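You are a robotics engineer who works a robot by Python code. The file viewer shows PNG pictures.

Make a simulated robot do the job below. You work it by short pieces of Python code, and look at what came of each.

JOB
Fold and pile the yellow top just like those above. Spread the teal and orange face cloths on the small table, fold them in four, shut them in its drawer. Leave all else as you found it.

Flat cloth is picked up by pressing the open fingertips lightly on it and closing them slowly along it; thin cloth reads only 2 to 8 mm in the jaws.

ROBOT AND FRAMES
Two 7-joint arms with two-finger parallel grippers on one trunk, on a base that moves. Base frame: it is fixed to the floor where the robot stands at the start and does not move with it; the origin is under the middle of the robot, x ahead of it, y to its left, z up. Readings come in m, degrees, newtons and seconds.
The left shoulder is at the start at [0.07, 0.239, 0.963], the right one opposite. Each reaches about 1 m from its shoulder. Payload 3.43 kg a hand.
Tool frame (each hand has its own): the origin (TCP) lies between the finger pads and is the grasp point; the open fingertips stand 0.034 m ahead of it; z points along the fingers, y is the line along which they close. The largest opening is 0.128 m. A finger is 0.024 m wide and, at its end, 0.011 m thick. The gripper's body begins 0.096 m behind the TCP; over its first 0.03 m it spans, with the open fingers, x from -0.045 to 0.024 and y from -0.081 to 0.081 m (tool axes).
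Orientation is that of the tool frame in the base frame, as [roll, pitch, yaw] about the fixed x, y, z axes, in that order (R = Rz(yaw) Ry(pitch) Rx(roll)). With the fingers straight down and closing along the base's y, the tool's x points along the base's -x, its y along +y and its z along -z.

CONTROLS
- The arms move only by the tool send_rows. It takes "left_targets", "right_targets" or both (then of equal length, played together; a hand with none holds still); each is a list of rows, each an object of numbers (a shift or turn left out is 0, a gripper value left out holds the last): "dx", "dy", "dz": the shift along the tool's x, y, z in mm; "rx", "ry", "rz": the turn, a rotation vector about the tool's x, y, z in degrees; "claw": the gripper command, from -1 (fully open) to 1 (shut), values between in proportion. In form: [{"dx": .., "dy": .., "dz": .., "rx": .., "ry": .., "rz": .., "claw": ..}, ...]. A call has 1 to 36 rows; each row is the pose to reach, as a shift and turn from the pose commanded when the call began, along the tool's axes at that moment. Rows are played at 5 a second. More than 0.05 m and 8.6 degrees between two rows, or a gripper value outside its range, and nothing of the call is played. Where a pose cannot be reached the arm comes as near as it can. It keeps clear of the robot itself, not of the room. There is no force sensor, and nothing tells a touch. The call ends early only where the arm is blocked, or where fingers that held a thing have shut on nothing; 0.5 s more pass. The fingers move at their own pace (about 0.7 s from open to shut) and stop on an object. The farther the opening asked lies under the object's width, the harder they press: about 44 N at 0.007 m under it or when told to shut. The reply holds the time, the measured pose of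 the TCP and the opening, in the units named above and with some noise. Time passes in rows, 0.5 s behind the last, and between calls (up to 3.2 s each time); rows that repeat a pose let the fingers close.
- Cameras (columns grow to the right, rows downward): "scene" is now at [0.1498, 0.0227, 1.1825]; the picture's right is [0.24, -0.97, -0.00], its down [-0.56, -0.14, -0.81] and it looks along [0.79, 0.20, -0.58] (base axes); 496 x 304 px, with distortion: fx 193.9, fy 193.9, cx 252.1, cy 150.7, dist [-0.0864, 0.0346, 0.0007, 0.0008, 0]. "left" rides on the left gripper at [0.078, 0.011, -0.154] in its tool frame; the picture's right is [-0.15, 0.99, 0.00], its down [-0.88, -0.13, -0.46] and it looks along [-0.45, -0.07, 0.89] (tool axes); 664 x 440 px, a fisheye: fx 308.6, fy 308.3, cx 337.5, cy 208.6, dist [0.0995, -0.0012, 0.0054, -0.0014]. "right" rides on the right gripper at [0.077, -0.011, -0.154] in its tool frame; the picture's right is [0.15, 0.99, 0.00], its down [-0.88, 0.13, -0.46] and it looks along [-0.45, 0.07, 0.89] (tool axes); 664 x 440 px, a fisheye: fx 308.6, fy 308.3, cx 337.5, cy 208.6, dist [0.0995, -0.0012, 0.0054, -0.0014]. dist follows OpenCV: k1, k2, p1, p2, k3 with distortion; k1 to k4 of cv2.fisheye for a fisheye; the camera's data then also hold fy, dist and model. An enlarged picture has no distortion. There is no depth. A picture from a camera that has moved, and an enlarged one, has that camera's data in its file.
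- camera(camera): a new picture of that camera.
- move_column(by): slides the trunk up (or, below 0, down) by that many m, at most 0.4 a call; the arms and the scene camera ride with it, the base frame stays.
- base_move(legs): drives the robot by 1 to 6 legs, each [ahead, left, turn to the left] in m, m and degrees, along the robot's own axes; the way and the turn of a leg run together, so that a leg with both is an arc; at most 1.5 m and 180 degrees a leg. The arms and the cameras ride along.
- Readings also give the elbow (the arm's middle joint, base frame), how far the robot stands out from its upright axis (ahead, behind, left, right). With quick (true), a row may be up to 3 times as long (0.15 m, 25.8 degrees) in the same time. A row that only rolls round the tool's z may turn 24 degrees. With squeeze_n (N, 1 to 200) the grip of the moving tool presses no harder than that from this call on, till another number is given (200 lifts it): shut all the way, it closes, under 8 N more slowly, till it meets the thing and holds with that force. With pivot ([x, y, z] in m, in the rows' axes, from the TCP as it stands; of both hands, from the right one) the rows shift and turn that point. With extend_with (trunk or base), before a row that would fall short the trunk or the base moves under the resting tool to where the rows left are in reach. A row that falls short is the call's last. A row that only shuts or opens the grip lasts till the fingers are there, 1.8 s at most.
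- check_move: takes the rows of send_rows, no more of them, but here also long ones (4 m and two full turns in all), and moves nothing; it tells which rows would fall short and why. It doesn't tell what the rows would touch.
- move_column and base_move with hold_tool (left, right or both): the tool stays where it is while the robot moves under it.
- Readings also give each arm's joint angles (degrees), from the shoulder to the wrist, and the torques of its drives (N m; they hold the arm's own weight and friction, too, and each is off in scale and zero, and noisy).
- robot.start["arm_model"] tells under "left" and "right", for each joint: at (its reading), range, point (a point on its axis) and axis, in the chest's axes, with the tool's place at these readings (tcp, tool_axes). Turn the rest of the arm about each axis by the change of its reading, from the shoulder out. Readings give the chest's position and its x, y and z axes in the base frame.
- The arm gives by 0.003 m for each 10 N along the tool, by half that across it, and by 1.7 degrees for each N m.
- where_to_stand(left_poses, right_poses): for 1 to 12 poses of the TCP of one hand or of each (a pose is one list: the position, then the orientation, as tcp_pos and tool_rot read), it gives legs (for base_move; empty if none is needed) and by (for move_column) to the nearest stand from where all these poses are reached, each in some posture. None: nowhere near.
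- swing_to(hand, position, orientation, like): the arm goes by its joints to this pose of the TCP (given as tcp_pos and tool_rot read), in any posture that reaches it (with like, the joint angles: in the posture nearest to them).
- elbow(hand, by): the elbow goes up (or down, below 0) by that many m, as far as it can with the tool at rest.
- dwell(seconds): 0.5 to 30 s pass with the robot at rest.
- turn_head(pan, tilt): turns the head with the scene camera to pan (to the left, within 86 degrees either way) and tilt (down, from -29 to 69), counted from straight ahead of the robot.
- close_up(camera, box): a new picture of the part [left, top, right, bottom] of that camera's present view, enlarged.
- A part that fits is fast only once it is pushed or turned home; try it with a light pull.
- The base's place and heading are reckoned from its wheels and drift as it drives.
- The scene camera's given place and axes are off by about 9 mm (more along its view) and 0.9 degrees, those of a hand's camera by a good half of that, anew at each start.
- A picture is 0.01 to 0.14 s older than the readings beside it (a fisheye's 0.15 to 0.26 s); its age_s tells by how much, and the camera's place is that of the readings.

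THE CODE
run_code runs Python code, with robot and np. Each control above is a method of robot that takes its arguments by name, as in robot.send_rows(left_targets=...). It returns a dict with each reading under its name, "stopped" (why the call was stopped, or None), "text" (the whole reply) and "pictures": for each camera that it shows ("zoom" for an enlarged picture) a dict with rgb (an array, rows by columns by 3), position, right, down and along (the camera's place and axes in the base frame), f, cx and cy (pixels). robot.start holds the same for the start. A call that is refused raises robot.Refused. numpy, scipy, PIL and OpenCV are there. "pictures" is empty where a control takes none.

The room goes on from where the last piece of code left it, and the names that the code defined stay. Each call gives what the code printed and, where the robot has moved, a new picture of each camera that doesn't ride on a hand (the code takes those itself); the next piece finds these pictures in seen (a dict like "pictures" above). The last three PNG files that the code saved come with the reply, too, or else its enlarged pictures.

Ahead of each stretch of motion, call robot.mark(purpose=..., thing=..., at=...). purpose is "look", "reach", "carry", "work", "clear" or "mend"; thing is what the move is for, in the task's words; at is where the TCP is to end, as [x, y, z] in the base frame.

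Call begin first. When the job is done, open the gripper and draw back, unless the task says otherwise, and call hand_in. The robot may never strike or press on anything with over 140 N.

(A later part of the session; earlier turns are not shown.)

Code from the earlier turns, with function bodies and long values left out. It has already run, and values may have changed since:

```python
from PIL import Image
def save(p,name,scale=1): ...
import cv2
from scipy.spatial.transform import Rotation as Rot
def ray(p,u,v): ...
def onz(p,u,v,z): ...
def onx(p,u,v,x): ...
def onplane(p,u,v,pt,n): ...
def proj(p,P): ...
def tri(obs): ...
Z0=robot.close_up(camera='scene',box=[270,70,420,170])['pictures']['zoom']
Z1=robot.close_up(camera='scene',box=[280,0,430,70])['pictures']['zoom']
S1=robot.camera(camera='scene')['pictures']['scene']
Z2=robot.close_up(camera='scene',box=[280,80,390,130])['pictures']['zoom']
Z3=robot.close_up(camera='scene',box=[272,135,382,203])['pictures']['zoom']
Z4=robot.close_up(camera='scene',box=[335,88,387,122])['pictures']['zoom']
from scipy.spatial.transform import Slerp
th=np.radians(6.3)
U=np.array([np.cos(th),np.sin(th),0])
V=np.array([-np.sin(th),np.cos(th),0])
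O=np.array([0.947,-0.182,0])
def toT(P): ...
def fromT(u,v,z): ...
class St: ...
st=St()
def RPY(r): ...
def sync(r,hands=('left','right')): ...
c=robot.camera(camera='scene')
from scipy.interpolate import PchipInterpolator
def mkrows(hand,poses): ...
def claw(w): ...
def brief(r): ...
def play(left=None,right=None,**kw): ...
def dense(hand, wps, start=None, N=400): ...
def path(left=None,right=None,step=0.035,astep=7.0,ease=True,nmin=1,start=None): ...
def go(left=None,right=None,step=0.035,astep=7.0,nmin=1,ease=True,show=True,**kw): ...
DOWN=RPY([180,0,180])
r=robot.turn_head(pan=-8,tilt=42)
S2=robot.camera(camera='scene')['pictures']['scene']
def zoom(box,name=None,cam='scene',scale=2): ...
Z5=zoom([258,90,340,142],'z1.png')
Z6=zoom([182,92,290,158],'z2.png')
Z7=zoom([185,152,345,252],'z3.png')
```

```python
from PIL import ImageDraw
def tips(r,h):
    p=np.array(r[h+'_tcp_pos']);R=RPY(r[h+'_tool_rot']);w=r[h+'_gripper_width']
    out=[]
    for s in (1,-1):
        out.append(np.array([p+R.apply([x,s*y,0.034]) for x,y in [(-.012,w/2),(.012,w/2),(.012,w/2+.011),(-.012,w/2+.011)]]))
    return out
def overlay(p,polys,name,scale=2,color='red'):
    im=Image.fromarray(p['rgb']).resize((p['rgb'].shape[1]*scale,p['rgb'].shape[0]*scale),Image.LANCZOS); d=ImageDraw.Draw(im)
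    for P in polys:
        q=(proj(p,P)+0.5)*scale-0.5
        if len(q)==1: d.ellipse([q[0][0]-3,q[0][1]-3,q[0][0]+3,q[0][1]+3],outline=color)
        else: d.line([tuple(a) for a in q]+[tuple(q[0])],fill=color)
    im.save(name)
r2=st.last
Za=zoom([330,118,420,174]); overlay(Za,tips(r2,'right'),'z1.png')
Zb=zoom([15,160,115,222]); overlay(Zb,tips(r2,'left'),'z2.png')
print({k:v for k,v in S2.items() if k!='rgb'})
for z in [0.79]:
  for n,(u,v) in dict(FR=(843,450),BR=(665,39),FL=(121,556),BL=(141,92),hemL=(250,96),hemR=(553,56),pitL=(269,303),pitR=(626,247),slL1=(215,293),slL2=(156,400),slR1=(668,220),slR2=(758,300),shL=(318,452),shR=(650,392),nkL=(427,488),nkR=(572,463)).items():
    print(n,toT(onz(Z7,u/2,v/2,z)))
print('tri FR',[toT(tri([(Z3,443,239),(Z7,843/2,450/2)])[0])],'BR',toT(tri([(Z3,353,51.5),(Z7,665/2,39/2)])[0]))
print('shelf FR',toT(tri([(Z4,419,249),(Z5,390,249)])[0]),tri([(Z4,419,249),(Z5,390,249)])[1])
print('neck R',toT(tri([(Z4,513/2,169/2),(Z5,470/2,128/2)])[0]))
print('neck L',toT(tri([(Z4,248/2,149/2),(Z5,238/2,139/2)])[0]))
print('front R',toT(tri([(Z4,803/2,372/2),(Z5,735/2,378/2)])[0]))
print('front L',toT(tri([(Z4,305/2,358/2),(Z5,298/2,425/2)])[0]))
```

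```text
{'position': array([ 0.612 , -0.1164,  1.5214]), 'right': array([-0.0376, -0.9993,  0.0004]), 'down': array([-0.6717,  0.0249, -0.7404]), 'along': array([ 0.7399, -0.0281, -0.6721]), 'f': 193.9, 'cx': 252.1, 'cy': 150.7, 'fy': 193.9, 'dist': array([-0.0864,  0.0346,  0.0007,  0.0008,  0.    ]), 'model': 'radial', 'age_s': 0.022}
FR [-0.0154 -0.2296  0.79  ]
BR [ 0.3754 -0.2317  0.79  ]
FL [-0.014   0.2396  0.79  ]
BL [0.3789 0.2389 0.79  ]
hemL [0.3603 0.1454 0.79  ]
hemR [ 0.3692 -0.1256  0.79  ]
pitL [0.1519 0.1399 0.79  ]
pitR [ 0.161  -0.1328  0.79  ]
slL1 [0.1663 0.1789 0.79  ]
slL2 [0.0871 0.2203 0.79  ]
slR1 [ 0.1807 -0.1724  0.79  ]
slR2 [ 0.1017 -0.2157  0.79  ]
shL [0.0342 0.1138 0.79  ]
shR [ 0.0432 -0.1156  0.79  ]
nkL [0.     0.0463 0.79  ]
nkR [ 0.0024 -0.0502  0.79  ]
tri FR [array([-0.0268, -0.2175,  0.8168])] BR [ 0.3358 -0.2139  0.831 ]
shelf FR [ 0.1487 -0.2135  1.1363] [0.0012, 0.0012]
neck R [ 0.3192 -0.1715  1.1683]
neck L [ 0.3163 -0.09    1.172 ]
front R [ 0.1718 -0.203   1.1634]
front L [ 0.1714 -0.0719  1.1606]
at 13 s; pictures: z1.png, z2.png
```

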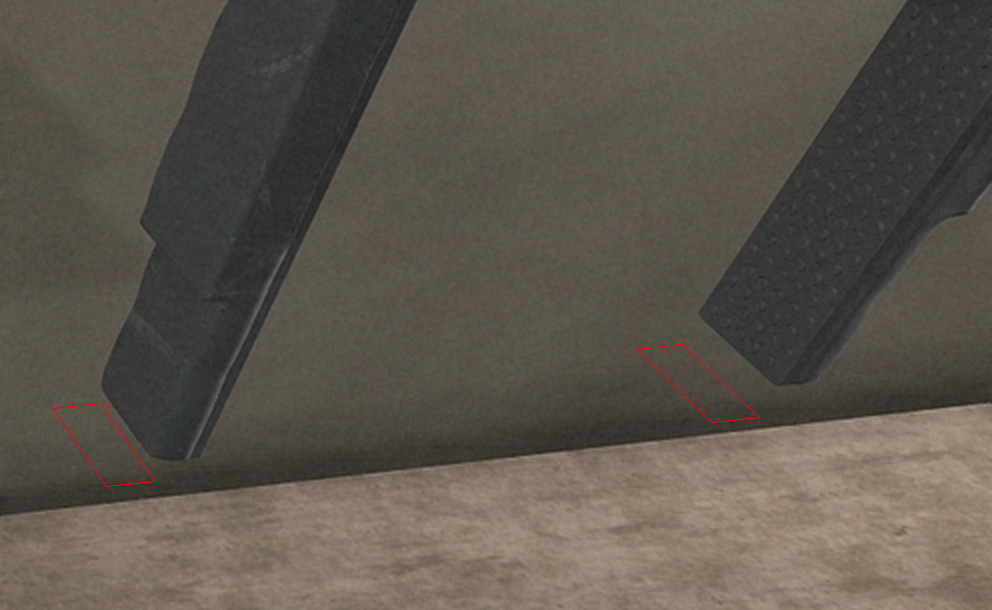

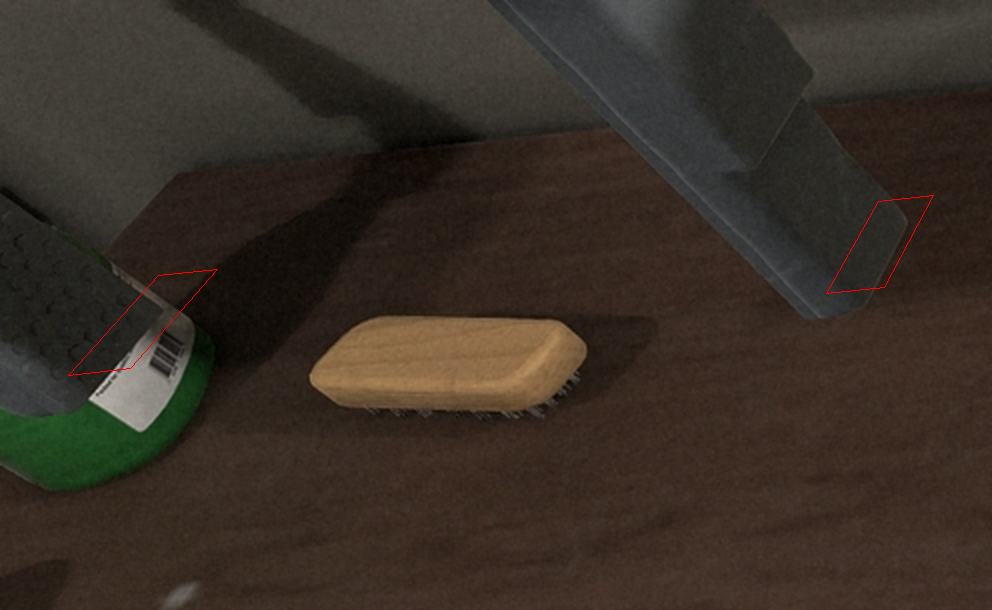

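```python
from scipy.optimize import least_squares
cal={'scene':np.zeros(6),'left':np.zeros(6),'right':np.zeros(6)}
def corr(p,x):
    A=np.stack([p['right'],p['down'],p['along']],1).astype(float)
    q=dict(p); q['position']=np.array(p['position'])+A@x[:3]
    B=A@Rot.from_rotvec(x[3:]).as_matrix(); q['right'],q['down'],q['along']=B[:,0],B[:,1],B[:,2]
    return q
def C(p,cam='scene'): return corr(p,cal[cam])
tr=tips(r2,'right'); tl=tips(r2,'left')
# index: 0 (x-,inner) 1 (x+,inner) 2 (x+,outer) 3 (x-,outer)
sobs=[(Za,tr[0][3],(100,386)),(Za,tr[0][2],(151,460)),(Za,tr[0][1],(199,457)),(Za,tr[1][0],(698,315)),(Za,tr[1][1],(776,386)),(Za,tr[1][2],(817,381)),
      (Zb,tl[1][3],(910,219)),(Zb,tl[1][2],(863,314)),(Zb,tl[1][1],(805,320))]
pairs=[[(Z0,410,185),(Z3,443,239)],[(Z0,313,86),(Z3,353,51.5)],[(Z1,434,139),(Z2,447.5,202.5)]]
def fit_scene():
    def res(x):
        e=[]
        for p,P,uv in sobs:
            q=corr(p,x); o,d=ray(q,(uv[0]+.5)/2-.5,(uv[1]+.5)/2-.5); v=P-o; e+=list((v-d*(v@d))/0.0012)
        e+=list(x[:3]/np.array([0.005,0.005,0.008]))+list(x[3:]/np.radians(0.6))
        return np.array(e)
    s=least_squares(res,np.zeros(6),x_scale=0.01); cal['scene']=s.x
    print('cal',s.x[:3],np.degrees(s.x[3:]),'rms mm',1.2*np.sqrt(np.mean(s.fun[:-6]**2)*3))
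fit_scene()
for ob in pairs: print(toT(tri([(C(p),u,v) for p,u,v in ob])[0]))
for z in [0.78,0.79,0.8]:
  for n,(u,v) in dict(FR=(843,450),BR=(665,39),FL=(121,556),BL=(141,92)).items():
    print(n,toT(onz(C(Z7),u/2,v/2,z)),toT(onz(C(Z3),*(np.array(dict(FR=(888,478),BR=(707,102),FL=(81,406),BL=(95,63))[n])/2),z)))
```

```text
cal [-0.0026  0.0013  0.0118] [-0.1403 -0.1001  0.9592] rms mm 0.6965869462220133
[-0.006  -0.2241  0.7786]
[ 0.3854 -0.2334  0.7792]
[ 0.186  -0.2332  1.1006]
FR [-0.0122 -0.2196  0.78  ] [-0.0069 -0.2237  0.78  ]
BR [ 0.3764 -0.2255  0.78  ] [ 0.386  -0.2332  0.78  ]
FL [-0.0034  0.2486  0.78  ] [0.0009 0.2451 0.78  ]
BL [0.3908 0.2439 0.78  ] [0.3938 0.2359 0.78  ]
FR [-0.0164 -0.2152  0.79  ] [-0.017  -0.2168  0.79  ]
BR [ 0.367 -0.221  0.79 ] [ 0.3706 -0.2261  0.79  ]
FL [-0.0077  0.2466  0.79  ] [-0.0093  0.2458  0.79  ]
BL [0.3811 0.242  0.79  ] [0.3783 0.2366 0.79  ]
FR [-0.0206 -0.2108  0.8   ] [-0.0271 -0.2098  0.8   ]
BR [ 0.3575 -0.2165  0.8   ] [ 0.3552 -0.219   0.8   ]
FL [-0.012   0.2446  0.8   ] [-0.0196  0.2464  0.8   ]
BL [0.3714 0.2401 0.8   ] [0.3627 0.2374 0.8   ]
at 13 s; pictures: none, as the robot has not moved
```

```python
Onew=fromT(-0.008,0.0145,0); th=np.radians(5.45); U=np.array([np.cos(th),np.sin(th),0]); V=np.array([-np.sin(th),np.cos(th),0]); O=Onew
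print('robot in T',toT([0.4638,-0.1173,0]))
def plan(p,z,name,ur=(-0.1,0.45),vr=(-0.3,0.3),ppm=1600,pts=None,grid=0.05):
    H=int((ur[1]-ur[0])*ppm);W=int((vr[1]-vr[0])*ppm)
    uu=ur[1]-(np.arange(H)+.5)/ppm; vv=vr[1]-(np.arange(W)+.5)/ppm
    P=O+uu[:,None,None]*U+vv[None,:,None]*V+np.array([0,0,z])
    q=proj(p,P.reshape(-1,3)).reshape(H,W,2).astype(np.float32)
    im=cv2.remap(p['rgb'],q[...,0],q[...,1],cv2.INTER_CUBIC)
    raw=im.copy()
    im=Image.fromarray(im); d=ImageDraw.Draw(im,'RGBA')
    for g in np.arange(np.ceil(ur[0]/grid)*grid,ur[1],grid):
        y=(ur[1]-g)*ppm; d.line([(0,y),(W,y)],fill=(0,255,255,70)); d.text((2,y-11),'%.2f'%g,fill=(255,0,0,255))
    for g in np.arange(np.ceil(vr[0]/grid)*grid,vr[1],grid):
        x=(vr[1]-g)*ppm; d.line([(x,0),(x,H)],fill=(0,255,255,70)); d.text((x+2,2),'%.2f'%g,fill=(255,0,0,255))
    for (u,v) in (pts or []):
        x=(vr[1]-v)*ppm;y=(ur[1]-u)*ppm; d.ellipse([x-4,y-4,x+4,y+4],outline=(255,0,0,255))
    if name: im.save(name)
    return raw
plan(C(Z7),0.787,'z1.png')
# align the earlier view to this stand by the table corners, then triangulate the pile
sh=np.mean([onz(C(Z7),u/2,v/2,0.78)-onz(C(Z3),a/2,b/2,0.78) for (u,v),(a,b) in [((843,450),(888,478)),((665,39),(707,102)),((121,556),(81,406)),((141,92),(95,63))]],0); print(sh)
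def old(p):
    q=C(p); q['position']=q['position']+sh; return q
for n,a,b in [('shelfFR',(838,498),(780,498)),('neckR',(513,169),(470,128)),('neckL',(248,149),(238,139)),('frontR',(803,372),(735,378)),('frontL',(305,358),(298,425)),('backR',(650,183),(590,143))]:
    X,e=tri([(old(Z4),a[0]/2,a[1]/2),(C(Z5),b[0]/2,b[1]/2)]); print(n,toT(X),e)
print('shelf',[toT(onz(C(Z5),u/2,v/2,1.10)) for u,v in [(780,498),(130,214)]],[toT(onz(C(Z6),u/2,v/2,1.10)) for u,v in [(40,497),(90,207)]])
plan(C(Z5),1.145,'z2.png',ur=(0.12,0.45),vr=(-0.3,0.02),ppm=2600)
```

```text
robot in T [-0.4667  0.0959  0.    ]
[-0.0062  0.0052  0.    ]
shelfFR [ 0.1893 -0.2373  1.103 ] [0.0004, 0.0004]
neckR [ 0.381  -0.1987  1.1304] [0.0002, 0.0002]
neckL [ 0.3769 -0.1123  1.1358] [0.0003, 0.0003]
frontR [ 0.2157 -0.2279  1.1301] [0.0002, 0.0002]
frontL [ 0.216  -0.0912  1.1282] [0.0007, 0.0007]
backR [ 0.351  -0.23    1.1375] [0.0007, 0.0007]
shelf [array([ 0.193 , -0.2402,  1.1   ]), array([ 0.3937, -0.0784,  1.1   ])] [array([0.196 , 0.2387, 1.1   ]), array([0.396 , 0.2387, 1.1   ])]
at 13 s; pictures: z1.png, z2.png
```

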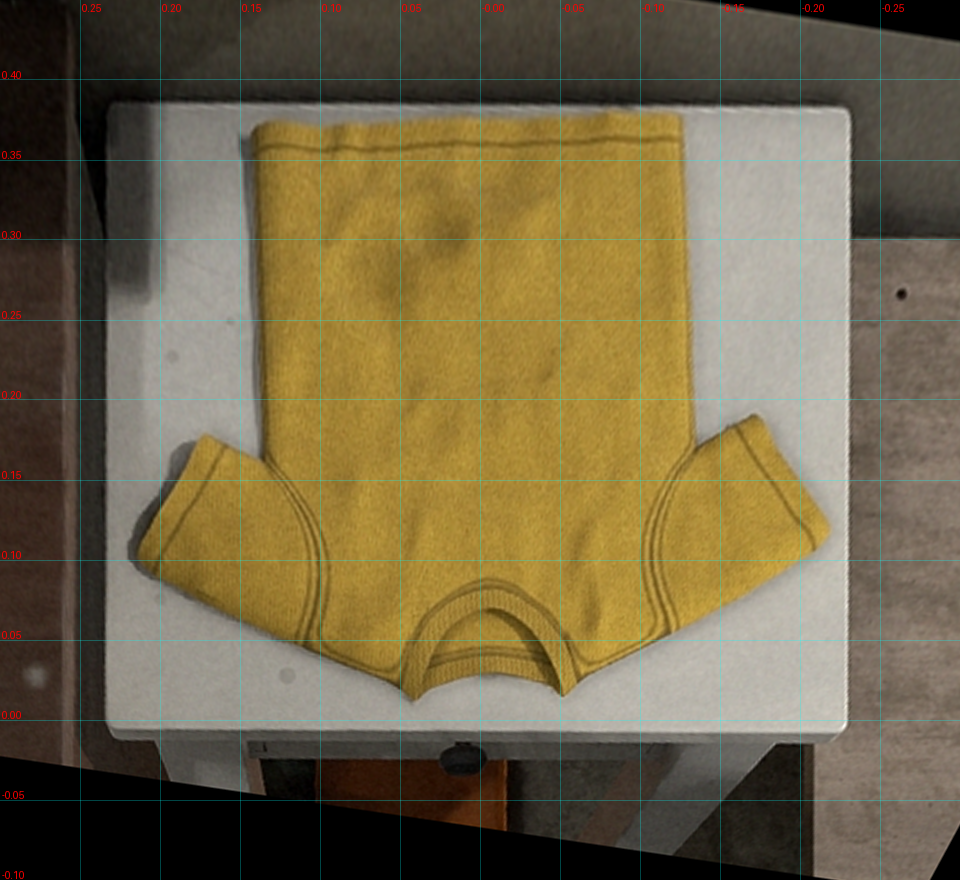

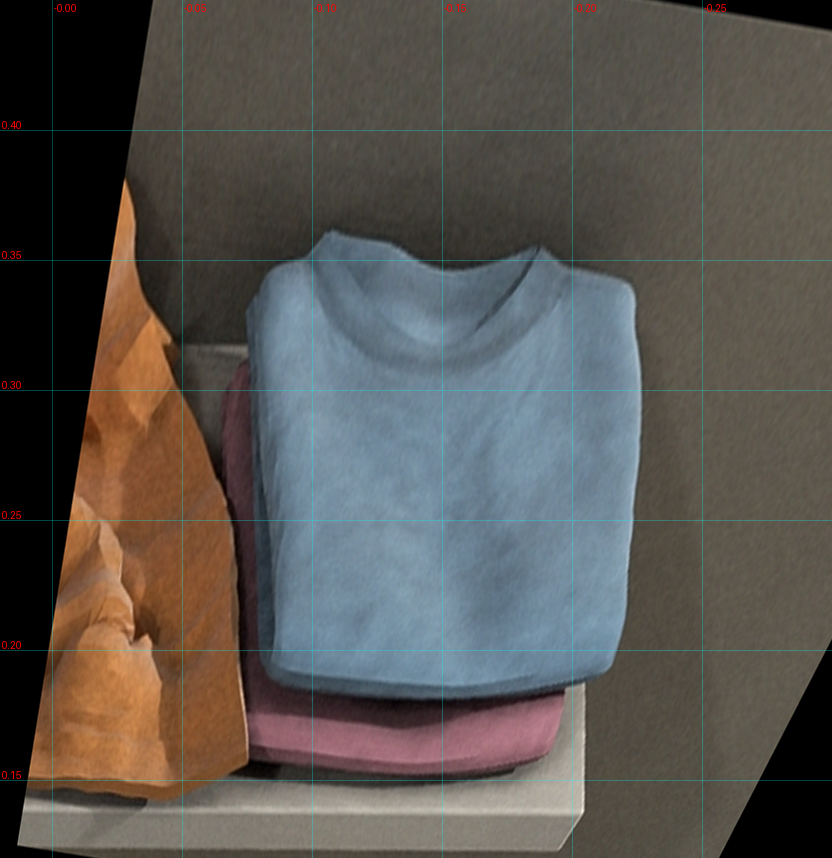

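```python
AM=robot.start['arm_model']
def fk(h,q,r=None):
    r=r or st.last; m=AM[h]; Rm=np.eye(3); t=np.zeros(3); pts=[];axs=[]
    for i in range(7):
        a=np.array(m['axis'][i]);a=a/np.linalg.norm(a);p=np.array(m['point'][i])
        pts.append(Rm@p+t);axs.append(Rm@a)
        Ri=Rot.from_rotvec(a*np.radians(q[i]-m['at'][i])).as_matrix()
        t=Rm@(p-Ri@p)+t; Rm=Rm@Ri
    A=np.array(r['chest axes']).T; c=np.array(r['chest position'])
    tcp=A@(Rm@np.array(m['tcp'])+t)+c; Rt=A@Rm@np.array(m['tool_axes']).T
    return tcp,Rot.from_matrix(Rt),np.array(pts)@A.T+c,np.array(axs)@A.T
for h in ('left','right'):
    p,R,pts,axs=fk(h,st.last[h+'_joint angles']); print(p,st.last[h+'_tcp_pos'],R.as_euler('xyz',degrees=True),pts[3],st.last[h+'_elbow'])
def jac(h,q,r=None):
    p,R,pts,axs=fk(h,q,r); return np.vstack([np.cross(axs,p-pts).T,axs.T]),p,R,pts
def ik(h,P,R,q0,r=None,it=60):
    q=np.array(q0,float)
    for _ in range(it):
        J,p,Rc,pts=jac(h,q,r); e=np.r_[P-p,(R*Rc.inv()).as_rotvec()*0.3]; J[3:]*=0.3
        if np.linalg.norm(e)<1e-4: break
        dq=J.T@np.linalg.solve(J@J.T+1e-4*np.eye(6),e); dq*=min(1,0.2/np.abs(dq).max()); q+=np.degrees(dq)
    return q,np.linalg.norm(e),pts
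def TR(tilt=0,roll=0,az=0,side=0):
    # tilt: fingers lean towards azimuth az (0 = to the wall); side: lean to the left; roll about the tool axis
    return Rot.from_euler('z',np.degrees(th)+az,degrees=True)*Rot.from_euler('y',-tilt,degrees=True)*Rot.from_euler('x',side,degrees=True)*DOWN*Rot.from_euler('z',roll,degrees=True)
def tipP(u,v,z,R): return fromT(u,v,z)-R.apply([0,0,0.034])
def W(u,v,z,R,c=None): return (tipP(u,v,z,R),R,c)
def simulate(h,poses,every=4,q0=None,r=None):
    q=np.array(st.last[h+'_joint angles'] if q0 is None else q0); out=[]
    for i,(P,R,c) in enumerate(poses):
        q,e,pts=ik(h,P,R,q,r); out.append((q.copy(),pts))
        if every and (i%every==0 or i==len(poses)-1): print(h,i,q.round(0),'err %.3f'%e,'wrist',toT(pts[5]).round(2),'elbow',toT(pts[3]).round(2))
    return out
def check(left=None,right=None):
    a={}
    for h,ps in (('left',left),('right',right)):
        if ps is not None: a[h+'_targets']=mkrows(h,[(w[0],w[1],w[2] if len(w)>2 else None) for w in ps])
    print(robot.check_move(**a)['text'])
Lw=[W(0.05,0.115,0.9,TR(0,90)),W(0.05,0.115,0.78,TR(0,90)),W(0.0,0.115,0.95,TR(10,90)),W(-0.04,0.115,1.14,TR(20,90)),W(0.12,0.115,0.92,TR(40,90)),W(0.34,0.115,0.80,TR(45,90))]
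Rw=[W(0.05,-0.115,0.9,TR(0,90)),W(0.05,-0.115,0.78,TR(0,90)),W(0.0,-0.115,0.95,TR(10,90)),W(-0.04,-0.115,1.14,TR(20,90)),W(0.12,-0.115,0.92,TR(40,90)),W(0.34,-0.115,0.80,TR(45,90))]
o=path(Lw,Rw); simulate('left',o['left'],6); simulate('right',o['right'],6)
check(Lw,Rw)
```

```text
[0.8444 0.2446 1.2517] [0.8482, 0.244, 1.2506] [-179.8322    0.3936 -174.1795] [0.667  0.5191 1.396 ] [0.667, 0.518, 1.397]
[ 0.9073 -0.3898  1.2606] [0.9111, -0.3901, 1.2586] [ 179.9667    0.0842 -174.1741] [ 0.7781 -0.6969  1.4371] [0.778, -0.698, 1.436]
left 0 [ 111.   61.  -85.  129.  113. -101.   67.] err 0.000 wrist [-0.04  0.4   1.48] elbow [-0.18  0.7   1.4 ]
left 6 [ 95.  32. -90. 121.  95. -90.  44.] err 0.000 wrist [0.02 0.2  1.35] elbow [-0.02  0.54  1.35]
left 12 [  82.   19. -100.  107.   79.  -81.    3.] err 0.000 wrist [0.05 0.12 1.19] elbow [0.01 0.45 1.25]
left 18 [  74.   17. -106.  104.   65.  -75.    3.] err 0.000 wrist [0.02 0.11 1.09] elbow [0.   0.44 1.19]
left 24 [ 94.  17. -92. 133.  79. -93.  25.] err 0.000 wrist [-0.09  0.12  1.32] elbow [0.02 0.43 1.34]
left 30 [ 97.  15. -96. 138.  69. -97.  32.] err 0.000 wrist [-0.13  0.12  1.32] elbow [0.02 0.41 1.37]
left 36 [  81.   15. -116.  114.   30.  -82.   25.] err 0.000 wrist [-0.03  0.12  1.1 ] elbow [0.02 0.42 1.24]
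left 42 [  74.    8. -118.   72.   28.  -54.   13.] err 0.000 wrist [0.14 0.12 1.  ] elbow [0.01 0.37 1.18]
left 43 [  74.    7. -118.   68.   28.  -52.   11.] err 0.000 wrist [0.15 0.12 0.99] elbow [0.01 0.36 1.18]
right 0 [ 124.   62. -100.  129.  -65.   96. -110.] err 0.000 wrist [-0.04 -0.21  1.49] elbow [-0.2  -0.51  1.44]
right 6 [ 111.   50. -110.  125.  -81.   79.  -63.] err 0.000 wrist [ 0.02 -0.14  1.35] elbow [-0.11 -0.45  1.41]
right 12 [  95.   42. -118.  117.  -98.   67.  -18.] err 0.000 wrist [ 0.05 -0.12  1.19] elbow [-0.05 -0.41  1.33]
right 18 [  84.   40. -121.  115. -115.   60.   -6.] err 0.000 wrist [ 0.02 -0.11  1.09] elbow [-0.05 -0.4   1.26]
right 24 [ 110.   49. -111.  146. -103.   78.    8.] err 0.000 wrist [-0.09 -0.11  1.32] elbow [-0.1  -0.44  1.4 ]
right 30 [ 110.   48. -112.  151. -117.   82.   17.] err 0.000 wrist [-0.13 -0.11  1.32] elbow [-0.1  -0.44  1.41]
right 36 [  84.   43. -122.  124. -160.   70.   17.] err 0.000 wrist [-0.03 -0.11  1.1 ] elbow [-0.06 -0.41  1.26]
right 42 [  76.   29. -121.   83. -160.   45.   13.] err 0.000 wrist [ 0.14 -0.11  1.  ] elbow [-0.02 -0.33  1.21]
right 43 [  76.   28. -121.   80. -159.   43.   12.] err 0.000 wrist [ 0.15 -0.11  0.99] elbow [-0.02 -0.32  1.2 ]
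right hand would fall short: row 4, 5 (row 4: joint 4 at its end (1 is at the shoulder); short by 0.11 m and 7.0 degrees; another posture of the arm reaches the last pose; with extend_with the robot looks for a place from which the rows are in reach)
at 13 s; pictures: scene
```

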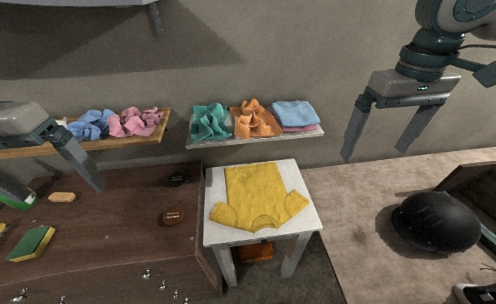

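```python
Rg={'left':TR(0,90,az=-18),'right':TR(0,-90,az=18)}
P,R,_=W(0.03,-0.12,1.0,Rg['right'])
qq,e,pts=ik('right',P,R,[95,35,-105,117,85,-75,-10]); print(qq,e,toT(pts[3]))
q0=np.array(st.last['right_joint angles'])
for s in np.linspace(0,1,9):
    p,Rr,pts,_=fk('right',q0+(qq-q0)*s); print(round(s,2),toT(p+Rr.apply([0,0,.034])).round(3),toT(pts[5]).round(3))
qR_like=qq
# gripper body outline against the picture
def body(r,h,x0,x1,y,z):
    p=np.array(r[h+'_tcp_pos']);R=RPY(r[h+'_tool_rot'])
    return np.array([p+R.apply(a) for a in [(x0,-y,z),(x0,y,z),(x1,y,z),(x1,-y,z)]])
Zc=zoom([330,0,496,170]); overlay(C(Zc),[body(r2,'right',-.045,.024,.081,-.096),body(r2,'right',-.045,.024,.081,-.126),body(r2,'right',.06,.10,.02,-.154)]+tips(r2,'right'),'z1.png',3)
Zd=zoom([120,140,260,304]); save(Zd,'z2.png',2)
print([toT(onplane(C(S2),u/2.5,v/2.5,fromT(0,0.245,0),V)) for u,v in [(488,637),(503,402)]])
```

```text
[  97.4612   46.796  -107.2779  123.6227   87.7764  -77.3044  -31.2996] 8.862020839460546e-06 [-0.0771 -0.4319  1.3453]
0.0 [-0.051 -0.217  1.227] [-0.051 -0.218  1.497]
0.12 [-0.092 -0.088  1.238] [-0.033 -0.206  1.473]
0.25 [-0.098  0.016  1.299] [-0.017 -0.194  1.448]
0.38 [-0.044  0.079  1.362] [-0.003 -0.182  1.421]
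0.5 [0.055 0.096 1.377] [ 0.009 -0.17   1.393]
0.62 [0.15  0.073 1.315] [ 0.018 -0.157  1.363]
0.75 [0.187 0.022 1.196] [ 0.025 -0.145  1.333]
0.88 [ 0.141 -0.046  1.072] [ 0.029 -0.133  1.302]
1.0 [ 0.03 -0.12  1.  ] [ 0.03 -0.12  1.27]
[array([-0.06  ,  0.245 ,  0.8493]), array([0.381 , 0.245 , 0.8452])]
at 13 s; pictures: z1.png, z2.png
```

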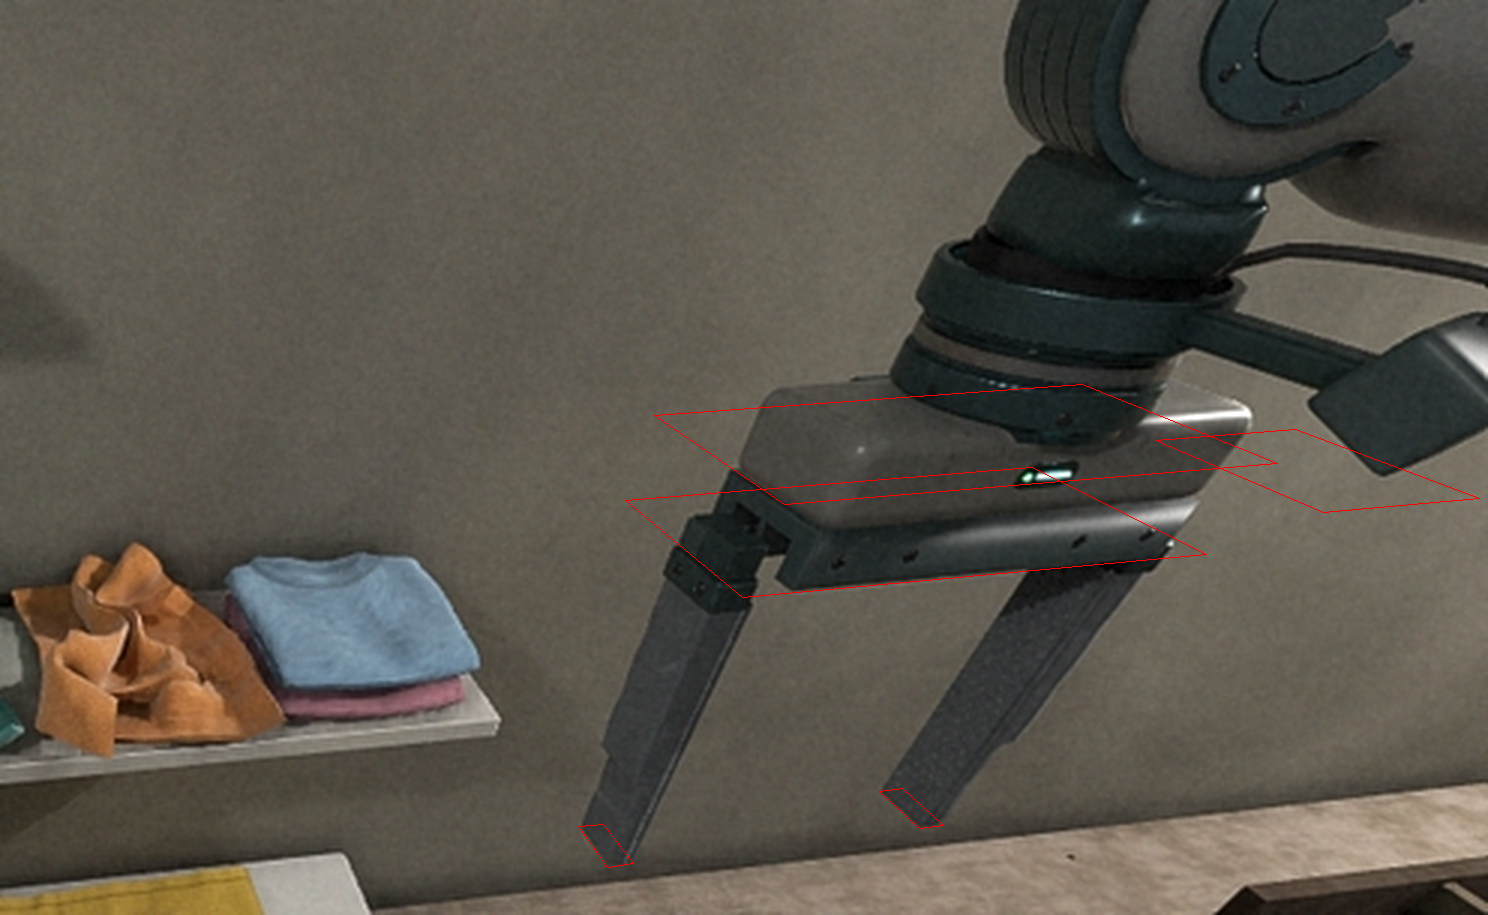

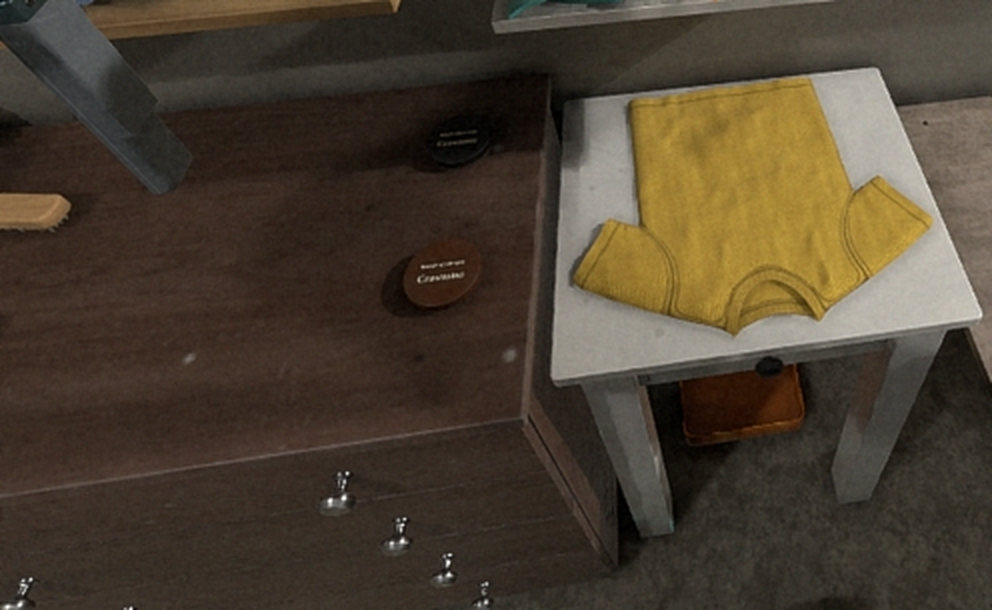

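```python
P,R,_=W(-0.035,-0.122,1.04,Rg['right'])
qq,e,pts=ik('right',P,R,qR_like); print(qq)
print(max(toT(fk('right',q0+(qq-q0)*s)[0])[0] for s in np.linspace(0,1,21)))
robot.mark(purpose='reach',thing='the yellow top',at=list(map(float,tipP(0.045,-0.115,0.80,R))))
r=robot.swing_to(hand='right',position=list(map(float,P)),orientation=list(map(float,R.as_euler('xyz',degrees=True))),like=list(map(float,qq))); sync(r); brief(r)
HA=robot.camera(camera='right')['pictures']['right']; rA=r
r=go(left=[W(-0.02,0.25,1.08,TR(0,50),claw(0.09)),W(0.04,0.112,0.86,Rg['left'],claw(0.05))],right=[W(0.0,-0.12,0.97,Rg['right'],claw(0.09)),W(0.048,-0.116,0.86,Rg['right'],claw(0.05))])
HL=robot.camera(camera='left')['pictures']['left']; HR=robot.camera(camera='right')['pictures']['right']; rB=r
overlay(HL,tips(r,'left'),'z1.png'); overlay(HR,tips(r,'right'),'z2.png')
Ze=zoom([185,152,345,252]); overlay(C(Ze),tips(r,'left')+tips(r,'right'),'z3.png')
```

```text
[ 101.9743   50.0823 -105.5247  135.6349   90.9619  -80.1074  -23.17  ]
0.10230718450556013
t 19.2 stopped None
 left T[-0.0495  0.4195  1.2505] rot[-179.9    0.2 -174.2] w 0.1280 elbowT [-0.204  0.709  1.397] q[ 112.2   64.6  -83.9  129.6  114.2 -103.3   68.3]
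 right T[-0.0344 -0.122   1.074 ] rot[180.    0.1 -66.5] w 0.1280 elbowT [-0.0979 -0.4523  1.36  ] q[ 100.5   50.5 -103.2  136.3   90.8  -81.5  -22.7]
t 24.0 stopped None
 left T[0.04   0.1113 0.8942] rot[179.8  -0.2  77.6] w 0.0490 elbowT [0.0072 0.4388 1.214 ] q[  77.2   17.9 -102.8  106.    72.8  -77.7  -16.9]
 right T[ 0.0474 -0.117   0.8942] rot[180.   -0.1 -66.6] w 0.0490 elbowT [-0.0618 -0.4115  1.259 ] q[  82.6   43.  -110.4  114.9   73.1  -69.7  -31.5]
at 24 s; pictures: scene, z1.png, z2.png, z3.png
```

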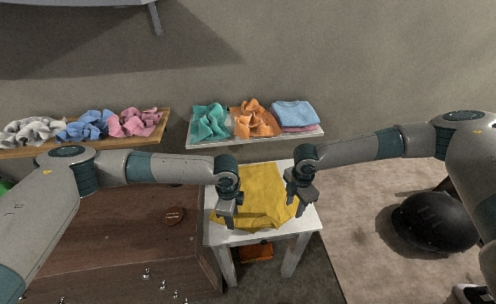

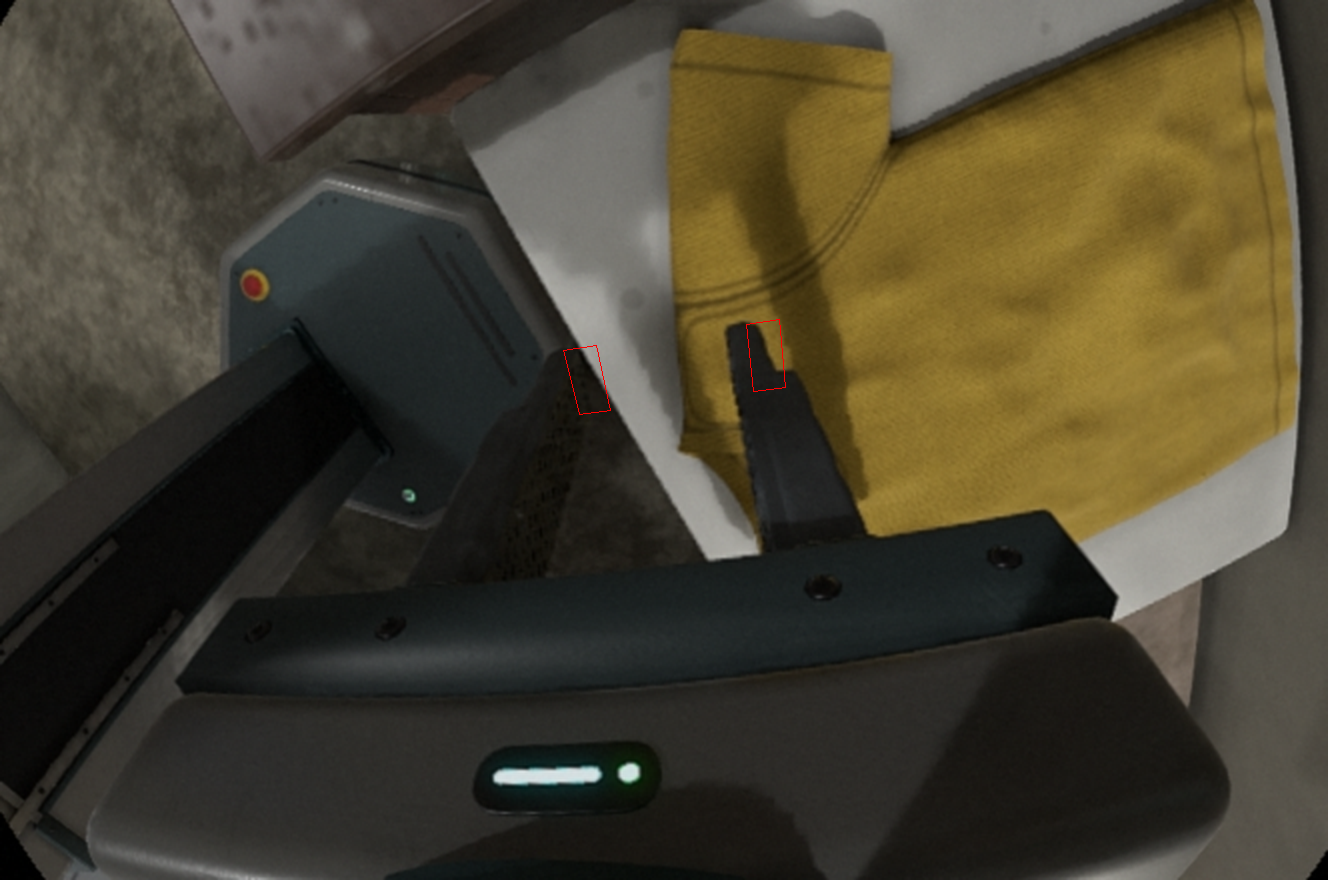

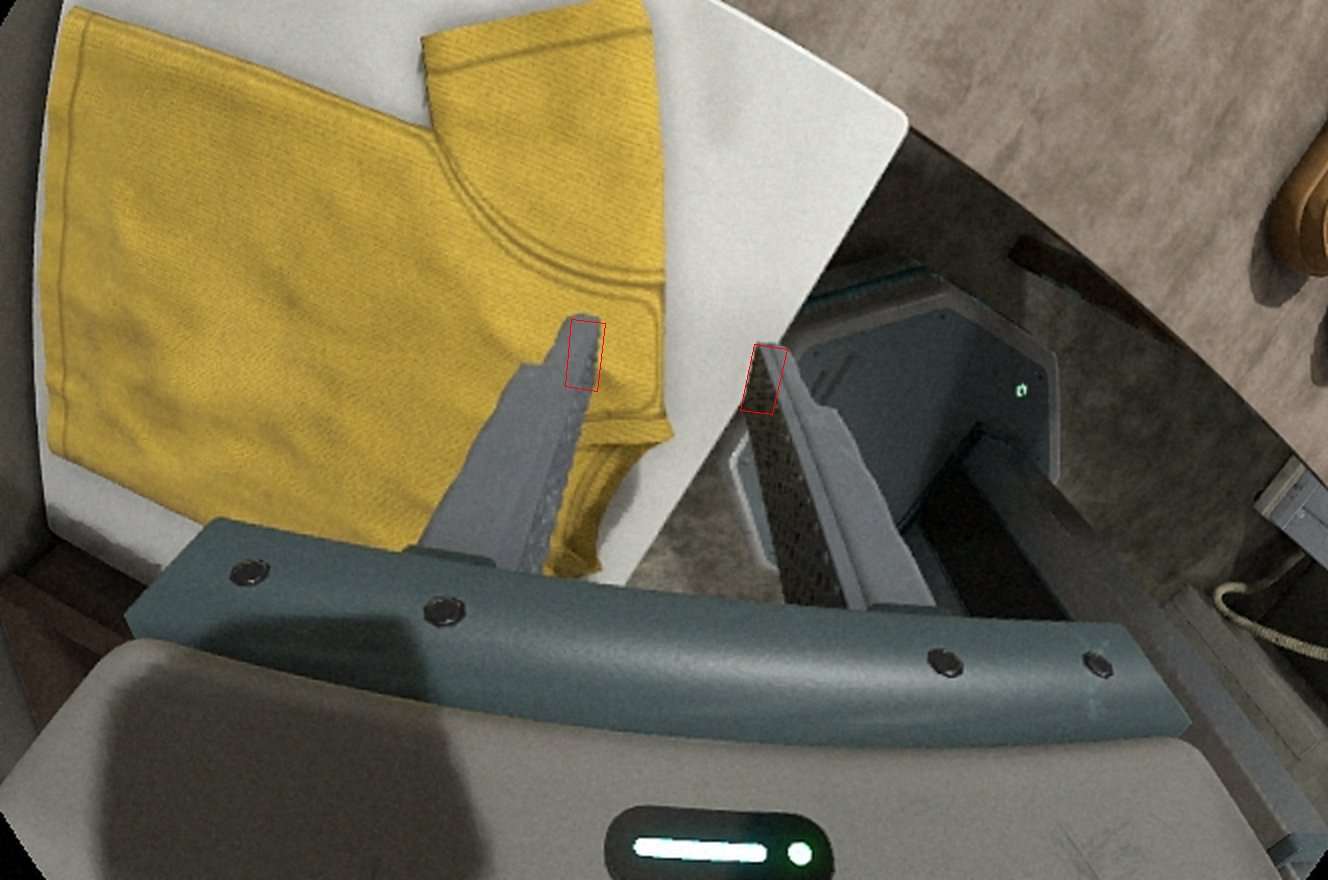

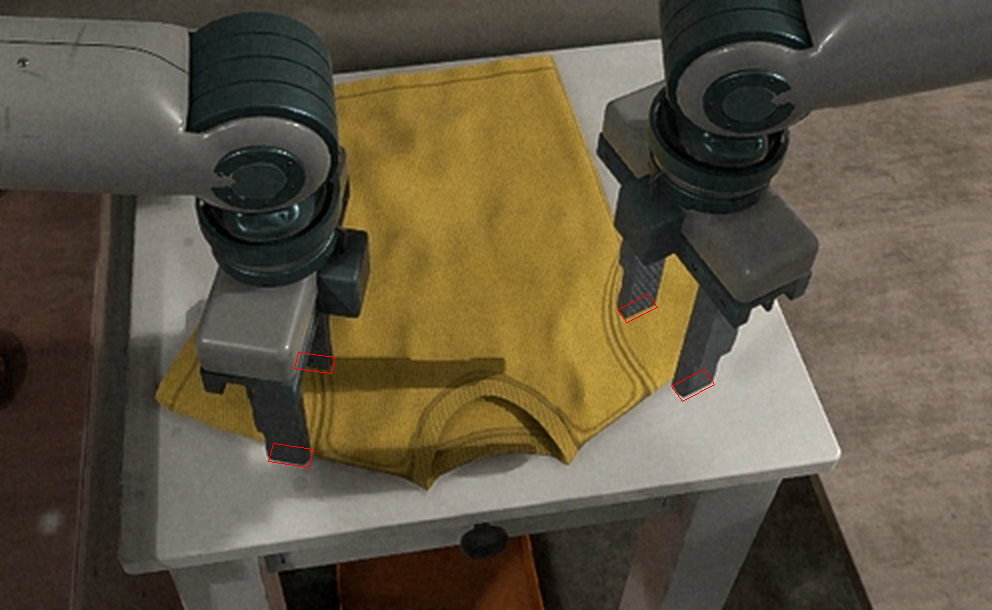

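```python
tl=tips(rB,'left');tr=tips(rB,'right')
hobs={'left':[(HL,tl[0][1],(725,325)),(HL,tl[0][2],(757,321)),(HL,tl[1][1],(582,347)),(HL,tl[1][2],(550,351))],
      'right':[(HR,tr[0][1],(754,342)),(HR,tr[0][2],(787,346)),(HR,tr[1][1],(600,317)),(HR,tr[1][2],(566,313))]}
sobs+= [(Ze,tr[1][1],(0,0))][:0]
F={'slL2':[('left',HL,682,29),('scene',Z7,156,400)],'slL1':[('left',HL,891,52),('scene',Z7,215,293)],'pitL':[('left',HL,891,143),('scene',Z7,269,303)],
'hemR':[('left',HL,1295,428),('right',HR,72,6),('scene',Z7,553,56)],'nkL':[('left',HL,681,449),('right',HR,602,572),('scene',Z7,427,488)],
'BR':[('left',HL,1288,532),('scene',Z7,665,39)],'spot':[('left',HL,632,298),('scene',Z7,301,482)],'spot2':[('left',HL,1045,29),('scene',Z7,238,211)],'spot3':[('left',HL,645,90),('scene',Z7,176,429)],
'slR1':[('right',HR,423,37),('scene',Z7,668,220)],'pitR':[('right',HR,433,132),('scene',Z7,626,247)],'hemL':[('right',HR,50,452),('scene',Z7,250,96)],'nkR':[('right',HR,673,436),('scene',Z7,572,463)],
'FR':[('right',HR,912,120),('scene',Z7,843,450)],'BL':[('right',HR,47,529),('scene',Z7,141,92)]}
def px(a): return (a+.5)/2-.5
def bundle():
    def res(x):
        cc={'scene':x[:6],'left':x[6:12],'right':x[12:]}; e=[]
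        for cam,ob in (('scene',sobs),('left',hobs['left']),('right',hobs['right'])):
            for p,P,uv in ob:
                o,d=ray(corr(p,cc[cam]),px(uv[0]),px(uv[1])); v=P-o; e+=list((v-d*(v@d))/(0.0012 if cam=='scene' else 0.0007))
        for n,ob in F.items():
            X,_=tri([(corr(p,cc[c]),px(u),px(v)) for c,p,u,v in ob])
            for c,p,u,v in ob:
                o,d=ray(corr(p,cc[c]),px(u),px(v)); w=X-o; e+=list((w-d*(w@d))/0.0015)
        e+=list(x[:3]/np.array([0.005,0.005,0.008]))+list(x[3:6]/np.radians(0.6))
        for k in (6,12): e+=list(x[k:k+3]/0.0035)+list(x[k+3:k+6]/np.radians(0.35))
        return np.array(e)
    s=least_squares(res,np.r_[cal['scene'],cal['left'],cal['right']],x_scale=0.01,diff_step=None)
    cal['scene'],cal['left'],cal['right']=s.x[:6],s.x[6:12],s.x[12:]
    for k in cal: print(k,cal[k][:3],np.degrees(cal[k][3:]))
bundle()
for n,ob in F.items():
    X,e=tri([(C(p,c),px(u),px(v)) for c,p,u,v in ob]); print(n,toT(X),e)
Zf=zoom([212,200,252,235]); overlay(C(Zf),tips(rB,'left'),'z1.png')
Zg=zoom([275,195,315,225]); overlay(C(Zg),tips(rB,'right'),'z2.png')
```

```text
scene [-0.0049  0.0009  0.0119] [-0.2155  0.1386  0.9175]
left [ 0.007   0.0011 -0.0052] [ 0.201  -0.2876  0.1758]
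right [0.0005 0.0016 0.0035] [ 0.1323  0.1855 -0.4617]
slL2 [0.1004 0.2133 0.783 ] [0.0004, 0.0004]
slL1 [0.1711 0.1705 0.7955] [0.0006, 0.0006]
pitL [0.1604 0.134  0.7884] [0.0011, 0.0011]
hemR [ 0.3793 -0.1308  0.7828] [0.0012, 0.0011, 0.001]
nkL [0.0134 0.0398 0.7824] [0.0007, 0.0006, 0.0001]
BR [ 0.387  -0.2356  0.7808] [0.0004, 0.0004]
spot [0.0292 0.12   0.7824] [0.0003, 0.0003]
spot2 [0.2461 0.1539 0.7875] [0.0016, 0.0016]
spot3 [0.0758 0.1984 0.7863] [0.001, 0.001]
slR1 [ 0.1857 -0.1735  0.7917] [0.0, 0.0]
pitR [ 0.1716 -0.138   0.7827] [0.001, 0.001]
hemL [0.3709 0.1392 0.7863] [0.0013, 0.0013]
nkR [ 0.016  -0.0559  0.7821] [0.0006, 0.0006]
FR [-0.004  -0.2326  0.7856] [0.0001, 0.0001]
BL [0.3966 0.2341 0.7773] [0.0002, 0.0002]
at 24 s; pictures: z1.png, z2.png
```

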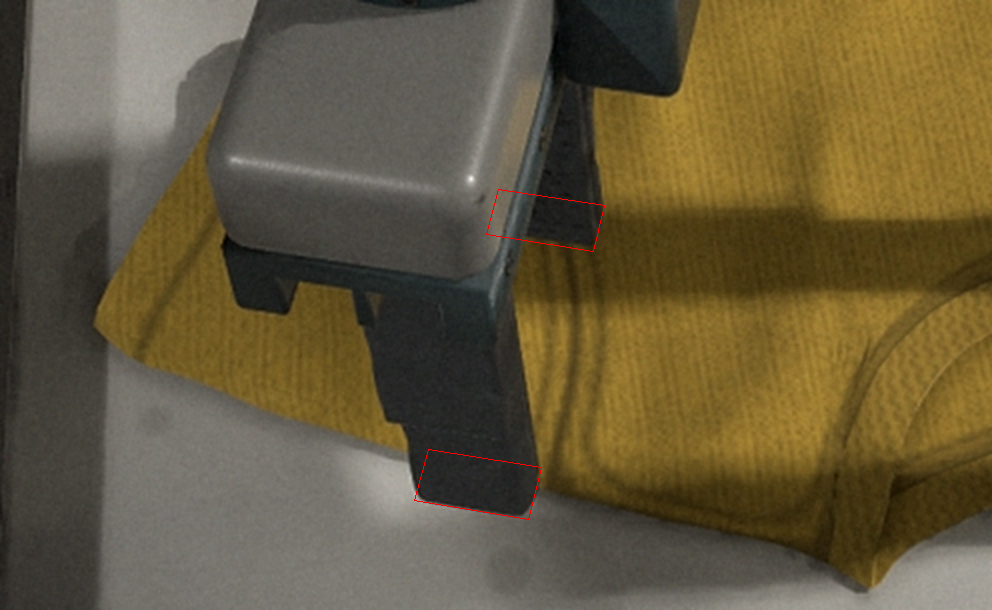

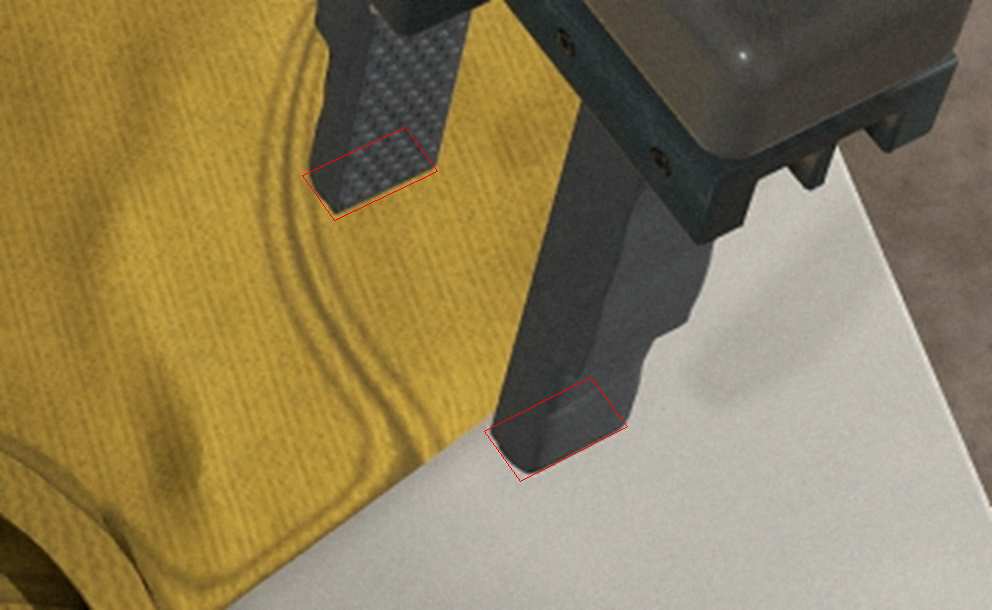

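```python
def force(h,r,r0):
    J,p,R,pts=jac(h,r[h+'_joint angles'],r)
    dt=np.array(r[h+'_joint torques'])-np.array(r0[h+'_joint torques'])
    w=np.array([1,1,1.5,2,3,3,3.])
    f=np.linalg.lstsq(J[:3].T*w[:,None],-dt*w,rcond=None)[0]
    return np.array([f@U,f@V,f[2]])
def tipT(h,r=None):
    r=r or st.last; return toT(np.array(r[h+'_tcp_pos'])+RPY(r[h+'_tool_rot']).apply([0,0,.034]))
Rg={'left':TR(4,90,az=-20),'right':TR(4,-90,az=22)}
G={'left':(0.046+0.016,0.112-0.006),'right':(0.054+0.015,-0.119+0.006)}
robot.mark(purpose='reach',thing='the yellow top',at=list(map(float,tipP(*G['left'],0.783,Rg['left']))))
r0=go(left=[W(*G['left'],0.82,Rg['left']),W(*G['left'],0.793,Rg['left'])],right=[W(*G['right'],0.82,Rg['right']),W(*G['right'],0.793,Rg['right'])],step=0.025,show=False)
print(tipT('left'),tipT('right'))
r=go(left=[W(*G['left'],0.784,Rg['left'])],right=[W(*G['right'],0.784,Rg['right'])],step=0.005,ease=False,show=False)
for h in G: print(h,tipT(h),force(h,r,r0))
zoom([-0+240,110,460,256],'z1.png','left'); zoom([230,110,450,256],'z2.png','right')
```

```text
[0.0625 0.1058 0.7938] [ 0.0688 -0.1132  0.7931]
left [0.0621 0.1059 0.7848] [-1.3308 -0.0936  2.0634]
right [ 0.0685 -0.113   0.7841] [ 1.1277  0.4342 -0.2615]
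at 26 s; pictures: scene, z1.png, z2.png
```

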